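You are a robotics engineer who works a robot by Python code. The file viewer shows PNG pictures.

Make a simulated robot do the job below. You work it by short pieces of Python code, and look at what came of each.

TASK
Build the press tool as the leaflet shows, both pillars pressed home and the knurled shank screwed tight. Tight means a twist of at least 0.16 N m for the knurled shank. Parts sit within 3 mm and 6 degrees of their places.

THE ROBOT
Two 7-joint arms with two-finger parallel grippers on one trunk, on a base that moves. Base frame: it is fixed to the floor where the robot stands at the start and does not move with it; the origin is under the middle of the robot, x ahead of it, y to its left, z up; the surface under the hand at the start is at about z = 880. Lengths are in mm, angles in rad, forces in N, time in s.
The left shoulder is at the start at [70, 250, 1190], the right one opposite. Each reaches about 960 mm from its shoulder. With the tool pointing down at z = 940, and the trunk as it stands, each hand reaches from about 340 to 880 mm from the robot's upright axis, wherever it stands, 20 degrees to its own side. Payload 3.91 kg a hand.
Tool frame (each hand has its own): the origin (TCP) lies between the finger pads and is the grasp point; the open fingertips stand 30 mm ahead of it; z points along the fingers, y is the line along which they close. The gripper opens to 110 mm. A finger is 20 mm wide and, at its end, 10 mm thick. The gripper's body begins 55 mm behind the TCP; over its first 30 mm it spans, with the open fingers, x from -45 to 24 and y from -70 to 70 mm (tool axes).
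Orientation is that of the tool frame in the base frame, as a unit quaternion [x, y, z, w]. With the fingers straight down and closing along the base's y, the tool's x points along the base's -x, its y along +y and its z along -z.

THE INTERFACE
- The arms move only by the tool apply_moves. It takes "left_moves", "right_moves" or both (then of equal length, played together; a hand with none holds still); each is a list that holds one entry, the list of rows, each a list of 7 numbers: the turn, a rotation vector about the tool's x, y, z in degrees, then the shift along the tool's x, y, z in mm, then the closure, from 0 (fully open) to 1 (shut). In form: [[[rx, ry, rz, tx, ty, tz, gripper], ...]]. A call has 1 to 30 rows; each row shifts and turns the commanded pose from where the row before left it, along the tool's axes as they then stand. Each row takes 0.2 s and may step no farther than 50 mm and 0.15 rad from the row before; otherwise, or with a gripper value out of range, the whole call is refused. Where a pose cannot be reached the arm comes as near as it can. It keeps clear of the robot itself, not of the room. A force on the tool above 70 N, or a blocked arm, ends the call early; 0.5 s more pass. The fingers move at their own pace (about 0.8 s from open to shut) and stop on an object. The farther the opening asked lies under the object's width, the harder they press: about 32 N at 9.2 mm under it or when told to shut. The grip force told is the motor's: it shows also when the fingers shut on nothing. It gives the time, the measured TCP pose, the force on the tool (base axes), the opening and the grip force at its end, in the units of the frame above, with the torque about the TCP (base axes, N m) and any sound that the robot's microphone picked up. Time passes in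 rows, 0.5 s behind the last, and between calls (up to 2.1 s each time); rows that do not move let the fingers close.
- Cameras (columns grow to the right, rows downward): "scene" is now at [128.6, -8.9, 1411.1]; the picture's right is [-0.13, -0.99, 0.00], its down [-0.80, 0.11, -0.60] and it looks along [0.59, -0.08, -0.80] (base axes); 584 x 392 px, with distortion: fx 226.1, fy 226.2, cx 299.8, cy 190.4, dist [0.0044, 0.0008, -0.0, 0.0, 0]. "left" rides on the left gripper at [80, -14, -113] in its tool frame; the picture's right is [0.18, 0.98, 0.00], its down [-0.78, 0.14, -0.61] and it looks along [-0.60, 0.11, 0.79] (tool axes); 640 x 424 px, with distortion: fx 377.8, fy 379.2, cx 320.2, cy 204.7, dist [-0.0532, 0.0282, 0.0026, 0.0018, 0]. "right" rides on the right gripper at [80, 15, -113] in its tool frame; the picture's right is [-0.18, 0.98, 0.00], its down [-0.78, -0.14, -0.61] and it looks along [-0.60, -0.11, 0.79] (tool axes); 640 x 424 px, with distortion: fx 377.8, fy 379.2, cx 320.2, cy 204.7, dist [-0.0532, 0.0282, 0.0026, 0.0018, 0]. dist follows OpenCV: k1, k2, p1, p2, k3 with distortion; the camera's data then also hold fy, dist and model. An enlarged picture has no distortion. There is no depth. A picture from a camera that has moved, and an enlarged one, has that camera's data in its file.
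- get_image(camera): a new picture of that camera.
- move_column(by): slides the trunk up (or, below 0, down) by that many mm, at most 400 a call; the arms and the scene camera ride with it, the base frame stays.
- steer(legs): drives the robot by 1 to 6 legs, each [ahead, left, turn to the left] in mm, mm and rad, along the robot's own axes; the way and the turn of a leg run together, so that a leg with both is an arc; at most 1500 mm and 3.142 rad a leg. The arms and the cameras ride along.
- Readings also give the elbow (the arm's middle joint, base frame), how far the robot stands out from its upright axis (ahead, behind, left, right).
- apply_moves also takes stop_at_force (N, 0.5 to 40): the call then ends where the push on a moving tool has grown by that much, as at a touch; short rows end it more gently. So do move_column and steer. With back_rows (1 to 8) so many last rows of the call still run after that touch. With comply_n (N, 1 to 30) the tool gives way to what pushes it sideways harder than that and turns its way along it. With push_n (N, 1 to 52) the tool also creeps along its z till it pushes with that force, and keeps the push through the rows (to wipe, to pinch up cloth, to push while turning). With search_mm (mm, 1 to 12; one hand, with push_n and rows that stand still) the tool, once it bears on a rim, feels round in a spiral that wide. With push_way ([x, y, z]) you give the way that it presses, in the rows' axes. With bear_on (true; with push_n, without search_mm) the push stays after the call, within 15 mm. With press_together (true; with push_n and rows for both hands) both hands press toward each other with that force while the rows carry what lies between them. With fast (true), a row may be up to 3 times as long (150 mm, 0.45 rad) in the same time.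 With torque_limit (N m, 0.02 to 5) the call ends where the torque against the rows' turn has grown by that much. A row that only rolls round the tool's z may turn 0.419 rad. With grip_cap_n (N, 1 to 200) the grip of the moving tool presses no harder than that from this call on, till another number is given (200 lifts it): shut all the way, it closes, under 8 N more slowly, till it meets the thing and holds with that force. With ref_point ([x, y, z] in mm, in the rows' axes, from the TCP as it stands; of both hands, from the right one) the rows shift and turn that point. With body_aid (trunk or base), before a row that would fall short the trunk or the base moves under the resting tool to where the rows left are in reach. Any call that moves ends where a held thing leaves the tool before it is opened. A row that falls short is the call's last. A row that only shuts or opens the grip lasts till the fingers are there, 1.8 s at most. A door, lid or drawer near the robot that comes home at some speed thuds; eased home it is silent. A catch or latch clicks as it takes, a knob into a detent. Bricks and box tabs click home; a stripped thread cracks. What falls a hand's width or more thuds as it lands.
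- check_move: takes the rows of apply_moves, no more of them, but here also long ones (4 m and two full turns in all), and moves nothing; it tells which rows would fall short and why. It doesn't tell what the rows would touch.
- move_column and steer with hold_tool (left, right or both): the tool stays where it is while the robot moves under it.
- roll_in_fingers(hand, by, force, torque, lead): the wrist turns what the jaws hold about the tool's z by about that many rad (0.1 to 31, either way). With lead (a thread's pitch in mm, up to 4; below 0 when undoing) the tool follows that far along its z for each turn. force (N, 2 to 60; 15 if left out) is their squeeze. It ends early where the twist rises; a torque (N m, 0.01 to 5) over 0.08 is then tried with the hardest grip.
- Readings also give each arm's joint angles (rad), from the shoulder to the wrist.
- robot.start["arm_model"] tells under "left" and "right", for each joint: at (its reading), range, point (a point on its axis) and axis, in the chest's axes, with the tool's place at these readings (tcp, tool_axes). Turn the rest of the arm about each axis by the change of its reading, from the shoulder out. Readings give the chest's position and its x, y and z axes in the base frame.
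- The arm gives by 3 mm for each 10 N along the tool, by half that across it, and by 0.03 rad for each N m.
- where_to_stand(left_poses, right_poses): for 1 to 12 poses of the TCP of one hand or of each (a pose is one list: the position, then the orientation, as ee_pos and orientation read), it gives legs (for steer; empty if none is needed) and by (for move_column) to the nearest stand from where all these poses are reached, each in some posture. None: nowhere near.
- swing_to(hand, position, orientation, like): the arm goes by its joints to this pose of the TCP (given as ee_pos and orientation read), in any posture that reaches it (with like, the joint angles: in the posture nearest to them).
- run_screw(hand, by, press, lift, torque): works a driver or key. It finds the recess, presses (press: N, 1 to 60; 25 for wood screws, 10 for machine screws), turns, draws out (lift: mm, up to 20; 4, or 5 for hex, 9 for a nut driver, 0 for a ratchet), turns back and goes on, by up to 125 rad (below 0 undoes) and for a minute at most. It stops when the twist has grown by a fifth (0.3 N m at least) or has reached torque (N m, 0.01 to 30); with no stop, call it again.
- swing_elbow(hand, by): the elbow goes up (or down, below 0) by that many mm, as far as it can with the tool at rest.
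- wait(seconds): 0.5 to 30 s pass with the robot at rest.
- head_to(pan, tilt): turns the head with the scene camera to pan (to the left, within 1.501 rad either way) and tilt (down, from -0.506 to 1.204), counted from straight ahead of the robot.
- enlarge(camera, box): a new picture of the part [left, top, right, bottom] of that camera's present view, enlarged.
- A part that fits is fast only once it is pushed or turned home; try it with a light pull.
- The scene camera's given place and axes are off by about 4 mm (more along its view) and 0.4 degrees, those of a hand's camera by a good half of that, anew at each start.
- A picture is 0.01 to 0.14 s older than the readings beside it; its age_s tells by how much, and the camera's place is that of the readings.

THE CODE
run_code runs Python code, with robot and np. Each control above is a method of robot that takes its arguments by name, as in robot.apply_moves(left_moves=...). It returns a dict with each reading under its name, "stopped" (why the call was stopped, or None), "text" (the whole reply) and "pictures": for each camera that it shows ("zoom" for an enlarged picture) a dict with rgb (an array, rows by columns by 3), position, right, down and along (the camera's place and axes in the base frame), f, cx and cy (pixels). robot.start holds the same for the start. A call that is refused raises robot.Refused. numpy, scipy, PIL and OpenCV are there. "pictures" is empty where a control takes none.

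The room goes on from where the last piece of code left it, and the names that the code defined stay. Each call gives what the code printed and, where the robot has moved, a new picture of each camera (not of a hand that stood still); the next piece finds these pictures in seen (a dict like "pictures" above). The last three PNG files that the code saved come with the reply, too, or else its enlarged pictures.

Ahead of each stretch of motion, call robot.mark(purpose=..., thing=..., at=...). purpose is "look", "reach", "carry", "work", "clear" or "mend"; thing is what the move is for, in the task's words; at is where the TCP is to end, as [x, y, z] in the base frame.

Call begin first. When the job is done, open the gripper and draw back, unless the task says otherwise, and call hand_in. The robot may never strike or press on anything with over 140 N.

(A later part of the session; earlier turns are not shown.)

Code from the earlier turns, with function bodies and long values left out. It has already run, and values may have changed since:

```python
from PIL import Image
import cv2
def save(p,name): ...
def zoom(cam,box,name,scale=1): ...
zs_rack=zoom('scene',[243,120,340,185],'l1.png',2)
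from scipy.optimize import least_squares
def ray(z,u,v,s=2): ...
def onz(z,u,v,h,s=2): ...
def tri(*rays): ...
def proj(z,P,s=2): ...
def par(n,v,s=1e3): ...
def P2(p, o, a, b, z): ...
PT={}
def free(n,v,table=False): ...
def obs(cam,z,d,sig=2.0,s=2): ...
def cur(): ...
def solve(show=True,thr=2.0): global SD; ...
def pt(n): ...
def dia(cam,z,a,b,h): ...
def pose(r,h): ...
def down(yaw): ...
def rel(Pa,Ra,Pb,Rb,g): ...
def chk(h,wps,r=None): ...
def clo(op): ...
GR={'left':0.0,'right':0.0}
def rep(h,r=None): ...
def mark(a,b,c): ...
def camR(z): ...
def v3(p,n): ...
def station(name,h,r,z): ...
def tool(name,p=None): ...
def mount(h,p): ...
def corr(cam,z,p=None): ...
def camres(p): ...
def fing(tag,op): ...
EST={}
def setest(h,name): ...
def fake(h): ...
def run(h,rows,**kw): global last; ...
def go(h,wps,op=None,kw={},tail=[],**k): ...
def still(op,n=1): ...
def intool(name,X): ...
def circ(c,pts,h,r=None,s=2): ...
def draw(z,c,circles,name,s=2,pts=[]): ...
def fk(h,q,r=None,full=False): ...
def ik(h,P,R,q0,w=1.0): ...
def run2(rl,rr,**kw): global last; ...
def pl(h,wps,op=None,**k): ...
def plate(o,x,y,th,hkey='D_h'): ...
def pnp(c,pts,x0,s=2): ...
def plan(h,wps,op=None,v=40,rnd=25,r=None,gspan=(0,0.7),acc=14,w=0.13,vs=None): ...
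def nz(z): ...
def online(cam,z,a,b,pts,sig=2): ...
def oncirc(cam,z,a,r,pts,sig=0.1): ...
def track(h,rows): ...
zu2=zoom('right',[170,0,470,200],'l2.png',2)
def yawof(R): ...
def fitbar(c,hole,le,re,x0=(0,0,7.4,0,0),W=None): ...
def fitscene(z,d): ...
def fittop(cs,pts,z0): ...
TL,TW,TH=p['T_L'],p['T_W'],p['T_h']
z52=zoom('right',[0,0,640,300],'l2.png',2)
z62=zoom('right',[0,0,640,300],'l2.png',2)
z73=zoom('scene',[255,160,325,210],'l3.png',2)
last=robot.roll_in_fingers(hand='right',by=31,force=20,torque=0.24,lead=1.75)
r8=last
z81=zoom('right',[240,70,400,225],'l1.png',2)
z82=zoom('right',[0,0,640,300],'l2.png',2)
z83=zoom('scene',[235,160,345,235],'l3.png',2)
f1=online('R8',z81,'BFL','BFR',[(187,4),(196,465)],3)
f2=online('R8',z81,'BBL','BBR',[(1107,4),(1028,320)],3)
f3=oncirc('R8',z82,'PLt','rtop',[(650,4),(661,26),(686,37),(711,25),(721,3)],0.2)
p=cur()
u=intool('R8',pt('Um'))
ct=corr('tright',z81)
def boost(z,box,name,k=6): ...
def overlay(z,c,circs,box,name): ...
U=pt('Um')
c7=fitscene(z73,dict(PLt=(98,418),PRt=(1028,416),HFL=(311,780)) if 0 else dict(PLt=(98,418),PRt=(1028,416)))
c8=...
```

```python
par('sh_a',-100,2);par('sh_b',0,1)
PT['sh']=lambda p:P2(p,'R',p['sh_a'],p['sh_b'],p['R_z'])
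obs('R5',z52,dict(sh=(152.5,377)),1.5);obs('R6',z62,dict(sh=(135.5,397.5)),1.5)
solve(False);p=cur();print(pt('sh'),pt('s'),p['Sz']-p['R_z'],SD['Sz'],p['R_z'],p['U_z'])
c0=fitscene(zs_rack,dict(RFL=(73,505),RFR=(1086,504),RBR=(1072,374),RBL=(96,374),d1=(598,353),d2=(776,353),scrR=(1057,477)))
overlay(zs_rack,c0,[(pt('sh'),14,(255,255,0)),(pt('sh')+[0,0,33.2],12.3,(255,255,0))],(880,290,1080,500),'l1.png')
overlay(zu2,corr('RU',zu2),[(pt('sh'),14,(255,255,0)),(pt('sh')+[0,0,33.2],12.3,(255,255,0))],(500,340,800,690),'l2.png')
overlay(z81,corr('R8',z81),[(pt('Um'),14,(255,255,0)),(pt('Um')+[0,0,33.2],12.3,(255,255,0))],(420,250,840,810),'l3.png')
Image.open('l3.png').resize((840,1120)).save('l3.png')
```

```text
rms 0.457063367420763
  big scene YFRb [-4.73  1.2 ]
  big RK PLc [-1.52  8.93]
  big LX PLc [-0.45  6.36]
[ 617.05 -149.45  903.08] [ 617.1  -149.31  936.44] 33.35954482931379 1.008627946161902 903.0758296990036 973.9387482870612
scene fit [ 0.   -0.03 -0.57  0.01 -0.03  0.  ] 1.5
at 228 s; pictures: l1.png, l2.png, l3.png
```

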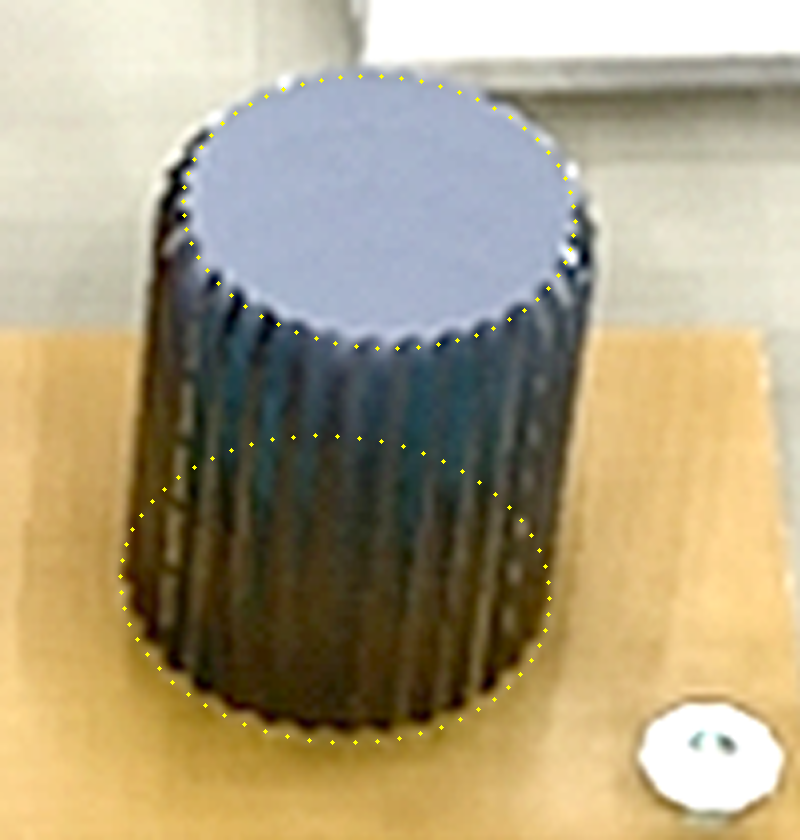

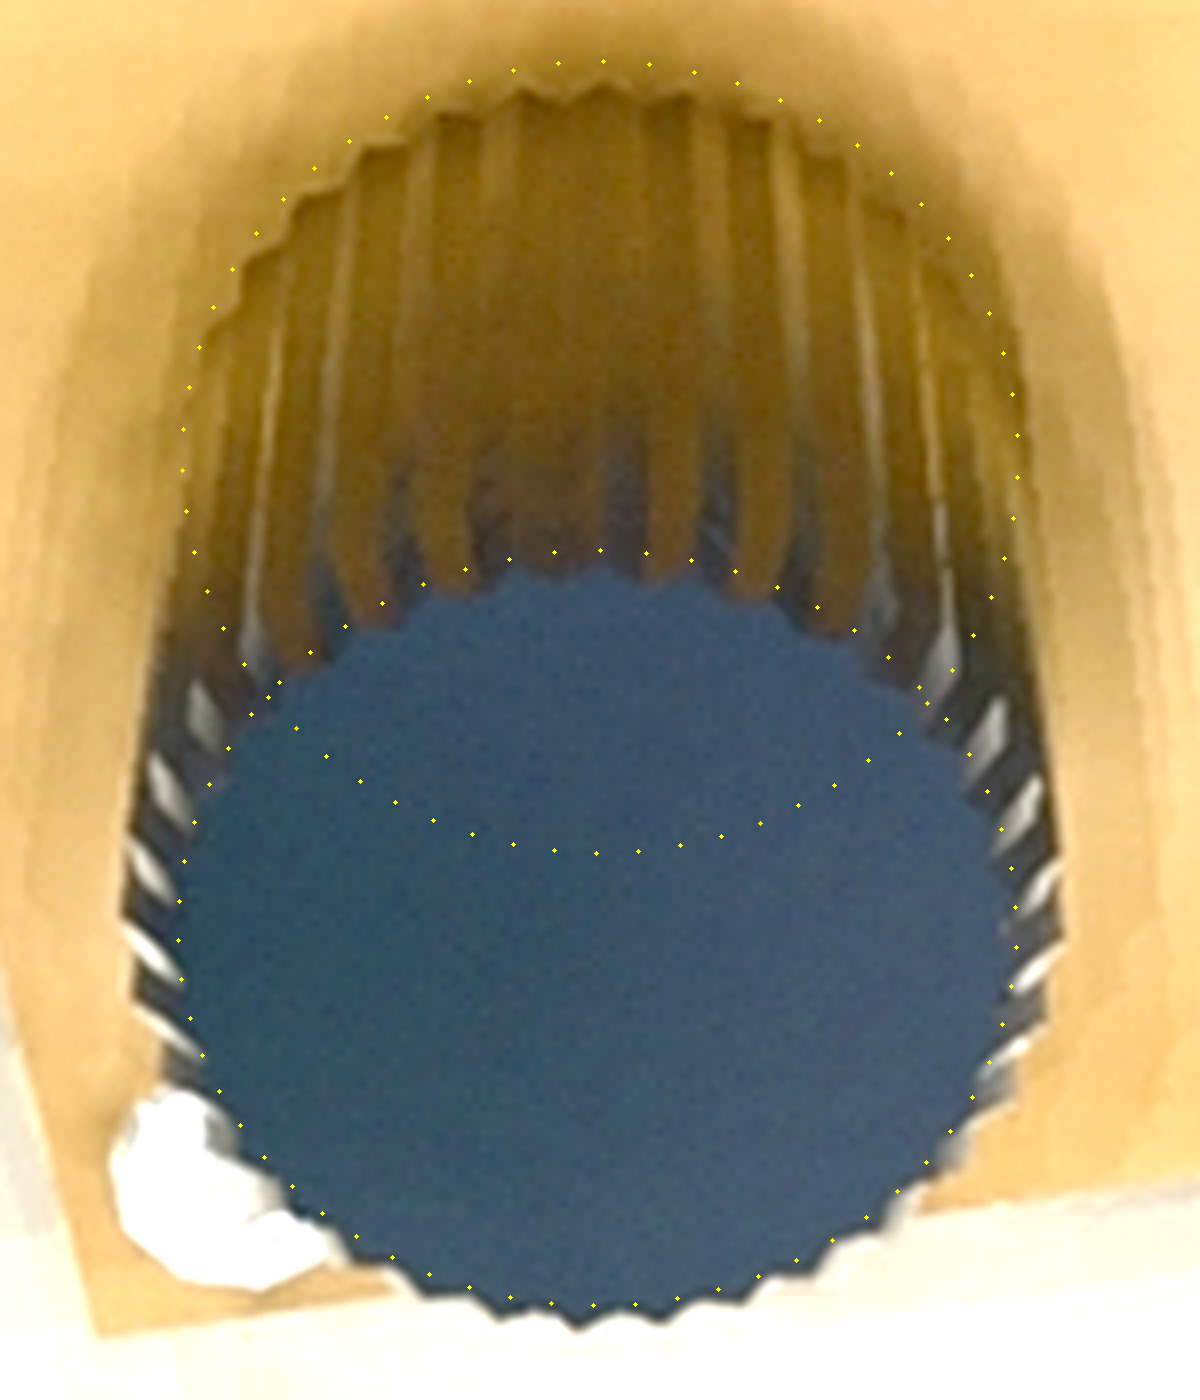

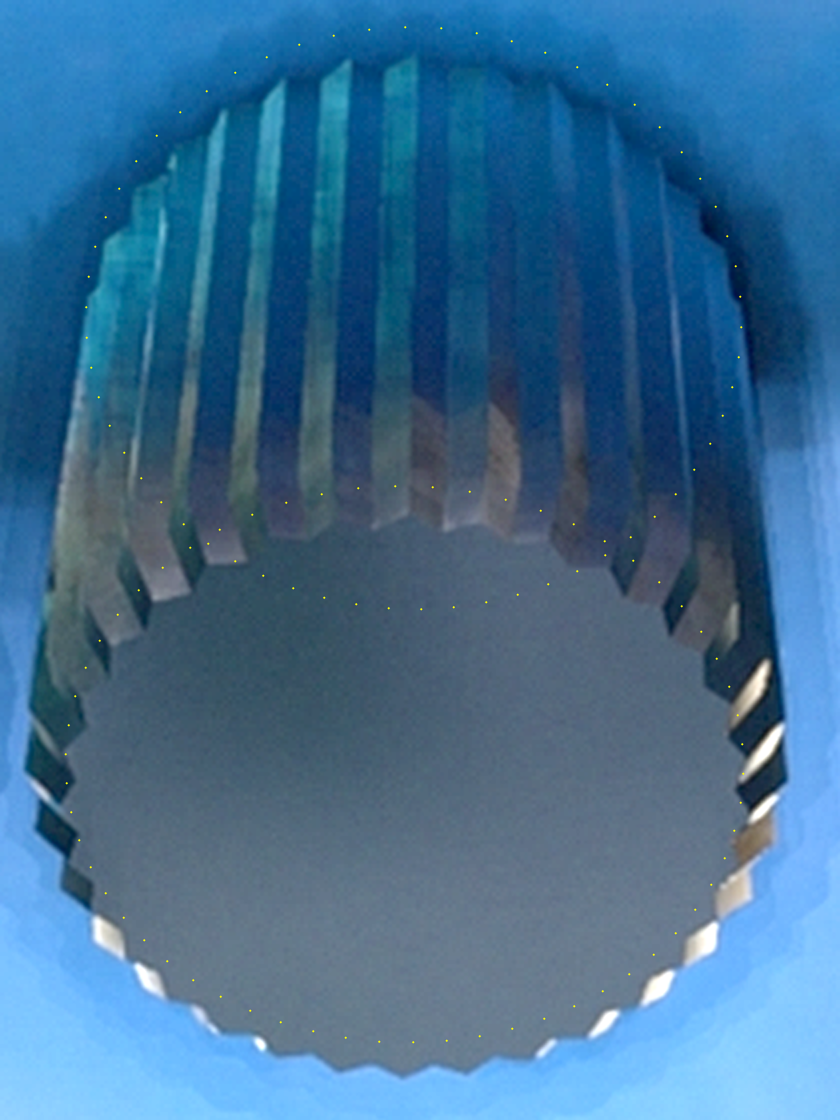

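```python
c8=fitscene(z83,dict(PLt=(260,275),PRt=(883,274),BFL=(168,658),BFR=(991,657),BFLb=(184,702),BFRb=(981,701),HFL=(401,518),HFR=(751,518),RFL=(157,22),RFR=(1035,21)))
ft=fittop(c8,[((TL,-TW,0),(146,418)),((-TL,-TW,0),(999,415)),((-TL,TW,0),(981,228)),((TL,TW,0),(175,231)),((TL,-TW,-TH),(161,466)),((-TL,-TW,-TH),(992,461))],973.9);print('a,b,z,yaw,tilt',ft,'was',p['U_a'],p['U_b'])
def height(c,pts,C):
    so=least_squares(lambda x:[np.linalg.norm((onz(c,u,v,C[2]+x[0])-C)[:2])-x[1] for u,v in pts],[34,12.3]);return so.x
top8=[(453,640),(490,566),(553,523),(628,512),(710,532),(770,586),(790,660),(763,722),(697,768),(637,785),(557,774),(492,735)]
k=lambda x,y:(500+x/4,340+y/4)
topU=[k(603,568),k(515,568),k(690,575),k(578,1325),k(505,1315),k(665,1320),k(180,935),k(1012,945),k(280,680),k(905,1215)]
print('in rack',height(corr('RU',zu2),topU,pt('sh')))
print('now',height(corr('R8',z81),top8,P2(p,'B',ft[0][0],ft[0][1],p['U_z'])))
```

```text
scene fit [-0.28  0.83  0.02 -0.07 -0.   -0.05] 1.1
a,b,z,yaw,tilt (array([ -0.4 ,  -0.59, 974.45,   0.13,  -0.13]), np.float64(1.2)) was 0.40414521383751173 -0.2585122738578304
in rack [34.37 12.35]
now [34.17 12.15]
at 228 s; pictures: none, as the robot has not moved
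```

```python
EST['right']=tool('R8');GR['right']=clo(43.2);P,R=EST['right']
mark('clear','knurled shank',[440,-230,1110])
go('right',[(P+[0,0,85],R),([440,-230,1110],R)],80,v=40,vs=[26,40],rnd=35,gspan=(0.05,0.6))
```

```text
t=230.9 right P=[ 440.1 -231.1 1109.1] yaw=99.33 tilt=[-0.03  0.32] F=[0.0, -0.4, 0.1] T=[0.02, -0.03, 0.01] op=79.8 grip=0.1 stopped=None
    right joints allow a turn about the tool's z of : [3.491, -2.443]
   reading - planned [ 0.1 -1.1 -0.9]
at 231 s; pictures: scene, right
```

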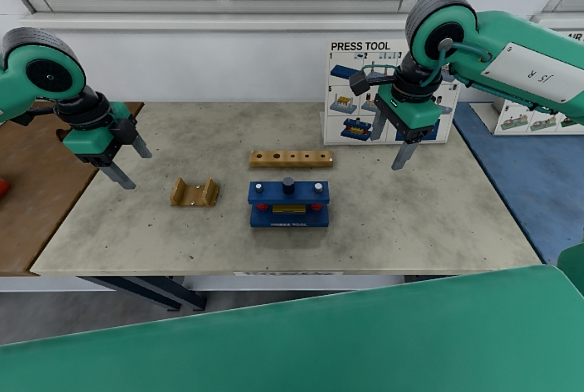

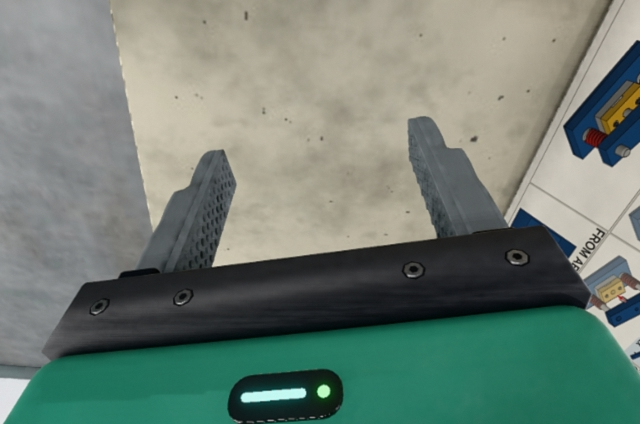

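```python
z91=zoom('scene',[235,160,345,235],'l1.png',2)
z92=zoom('scene',[100,30,500,290],'l2.png',2)
```

```text
at 231 s; pictures: l1.png, l2.png
```

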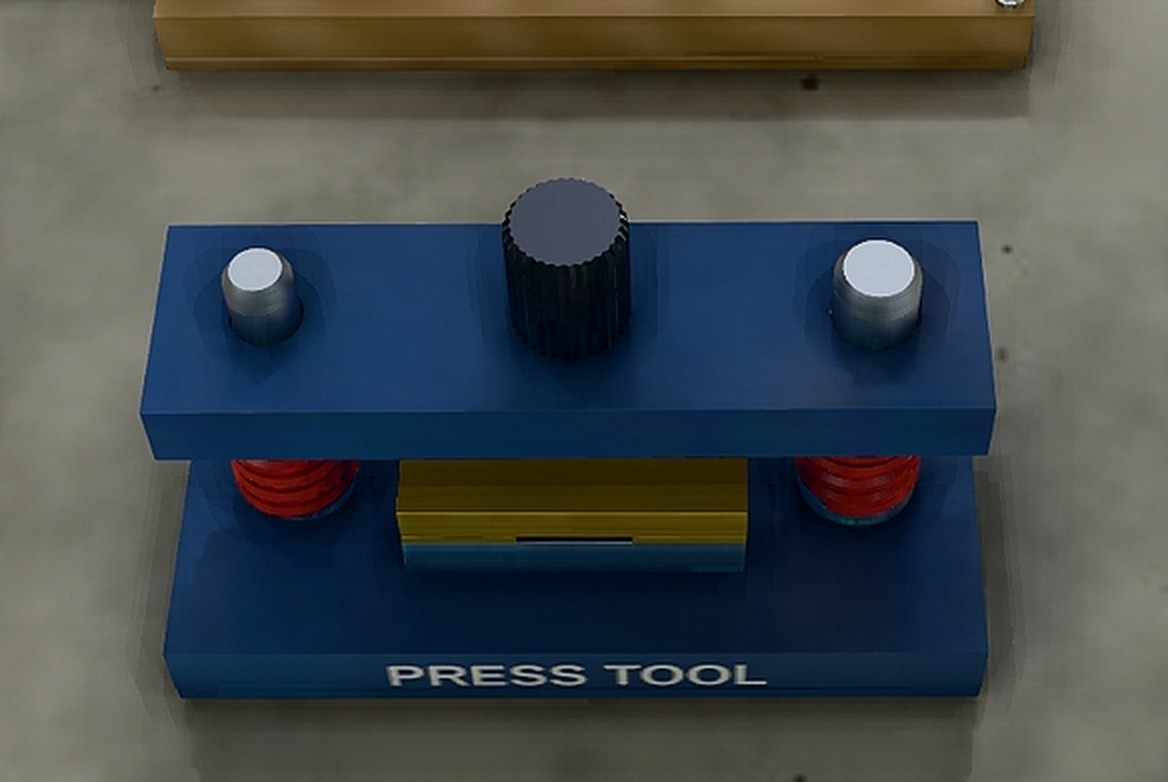

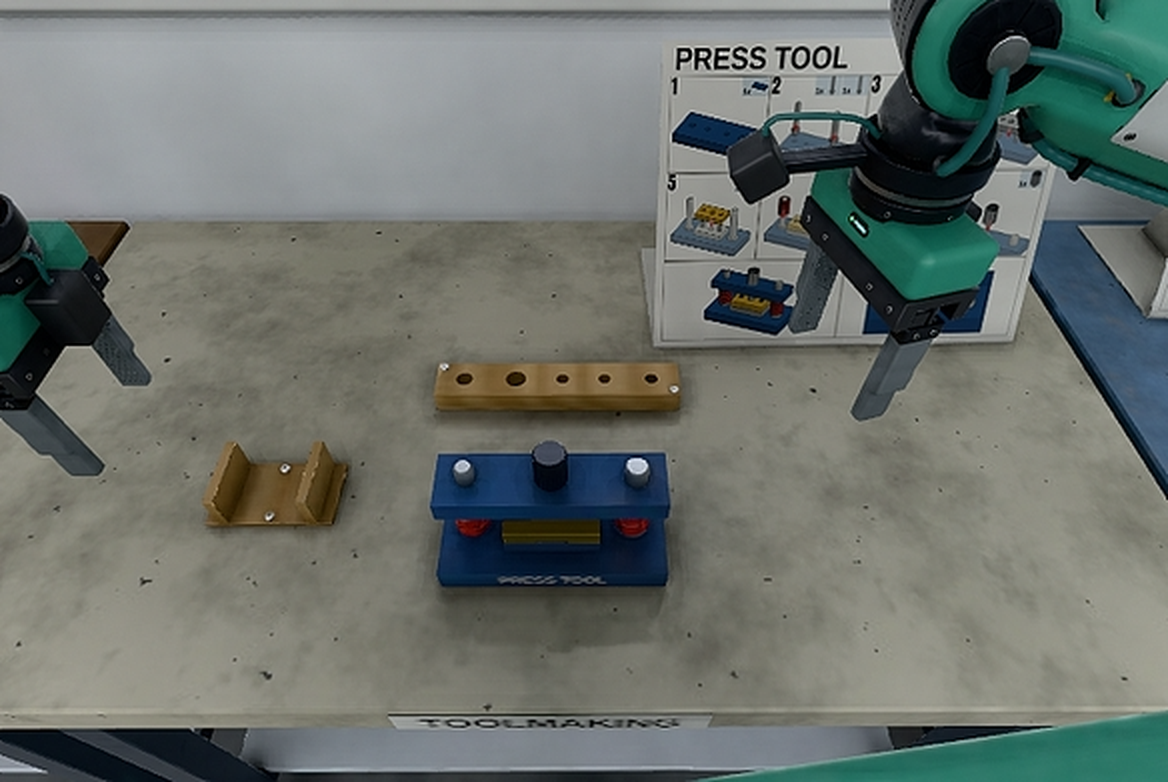

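```python
c9=fitscene(z91,dict(PLt=(255,269),PRt=(879,267),BFL=(163,654),BFR=(989,653),BFLb=(179,697),BFRb=(978,696),HFL=(396,512),HFR=(747,512),RFL=(153,17),RFR=(1033,16)))
ft=fittop(c9,[((TL,-TW,0),(140,413)),((-TL,-TW,0),(996,408)),((-TL,TW,0),(977,221)),((TL,TW,0),(169,226)),((TL,-TW,-TH),(156,460)),((-TL,-TW,-TH),(989,455))],973.9);print('a,b,z,yaw,tilt',ft)
C=P2(p,'B',ft[0][0],ft[0][1],ft[0][2])
print(height(c9,[(510,222),(565,179),(622,221),(566,265),(525,191),(607,250)],C))
```

```text
scene fit [-0.5   0.69 -0.1  -0.07 -0.03 -0.04] 1.6
a,b,z,yaw,tilt (array([ -0.39,  -0.57, 974.39,   0.26,  -0.08]), np.float64(1.4))
[34.36 12.21]
at 231 s; pictures: none, as the robot has not moved
```

Request:
hand_in()

```text
Handed in.
```

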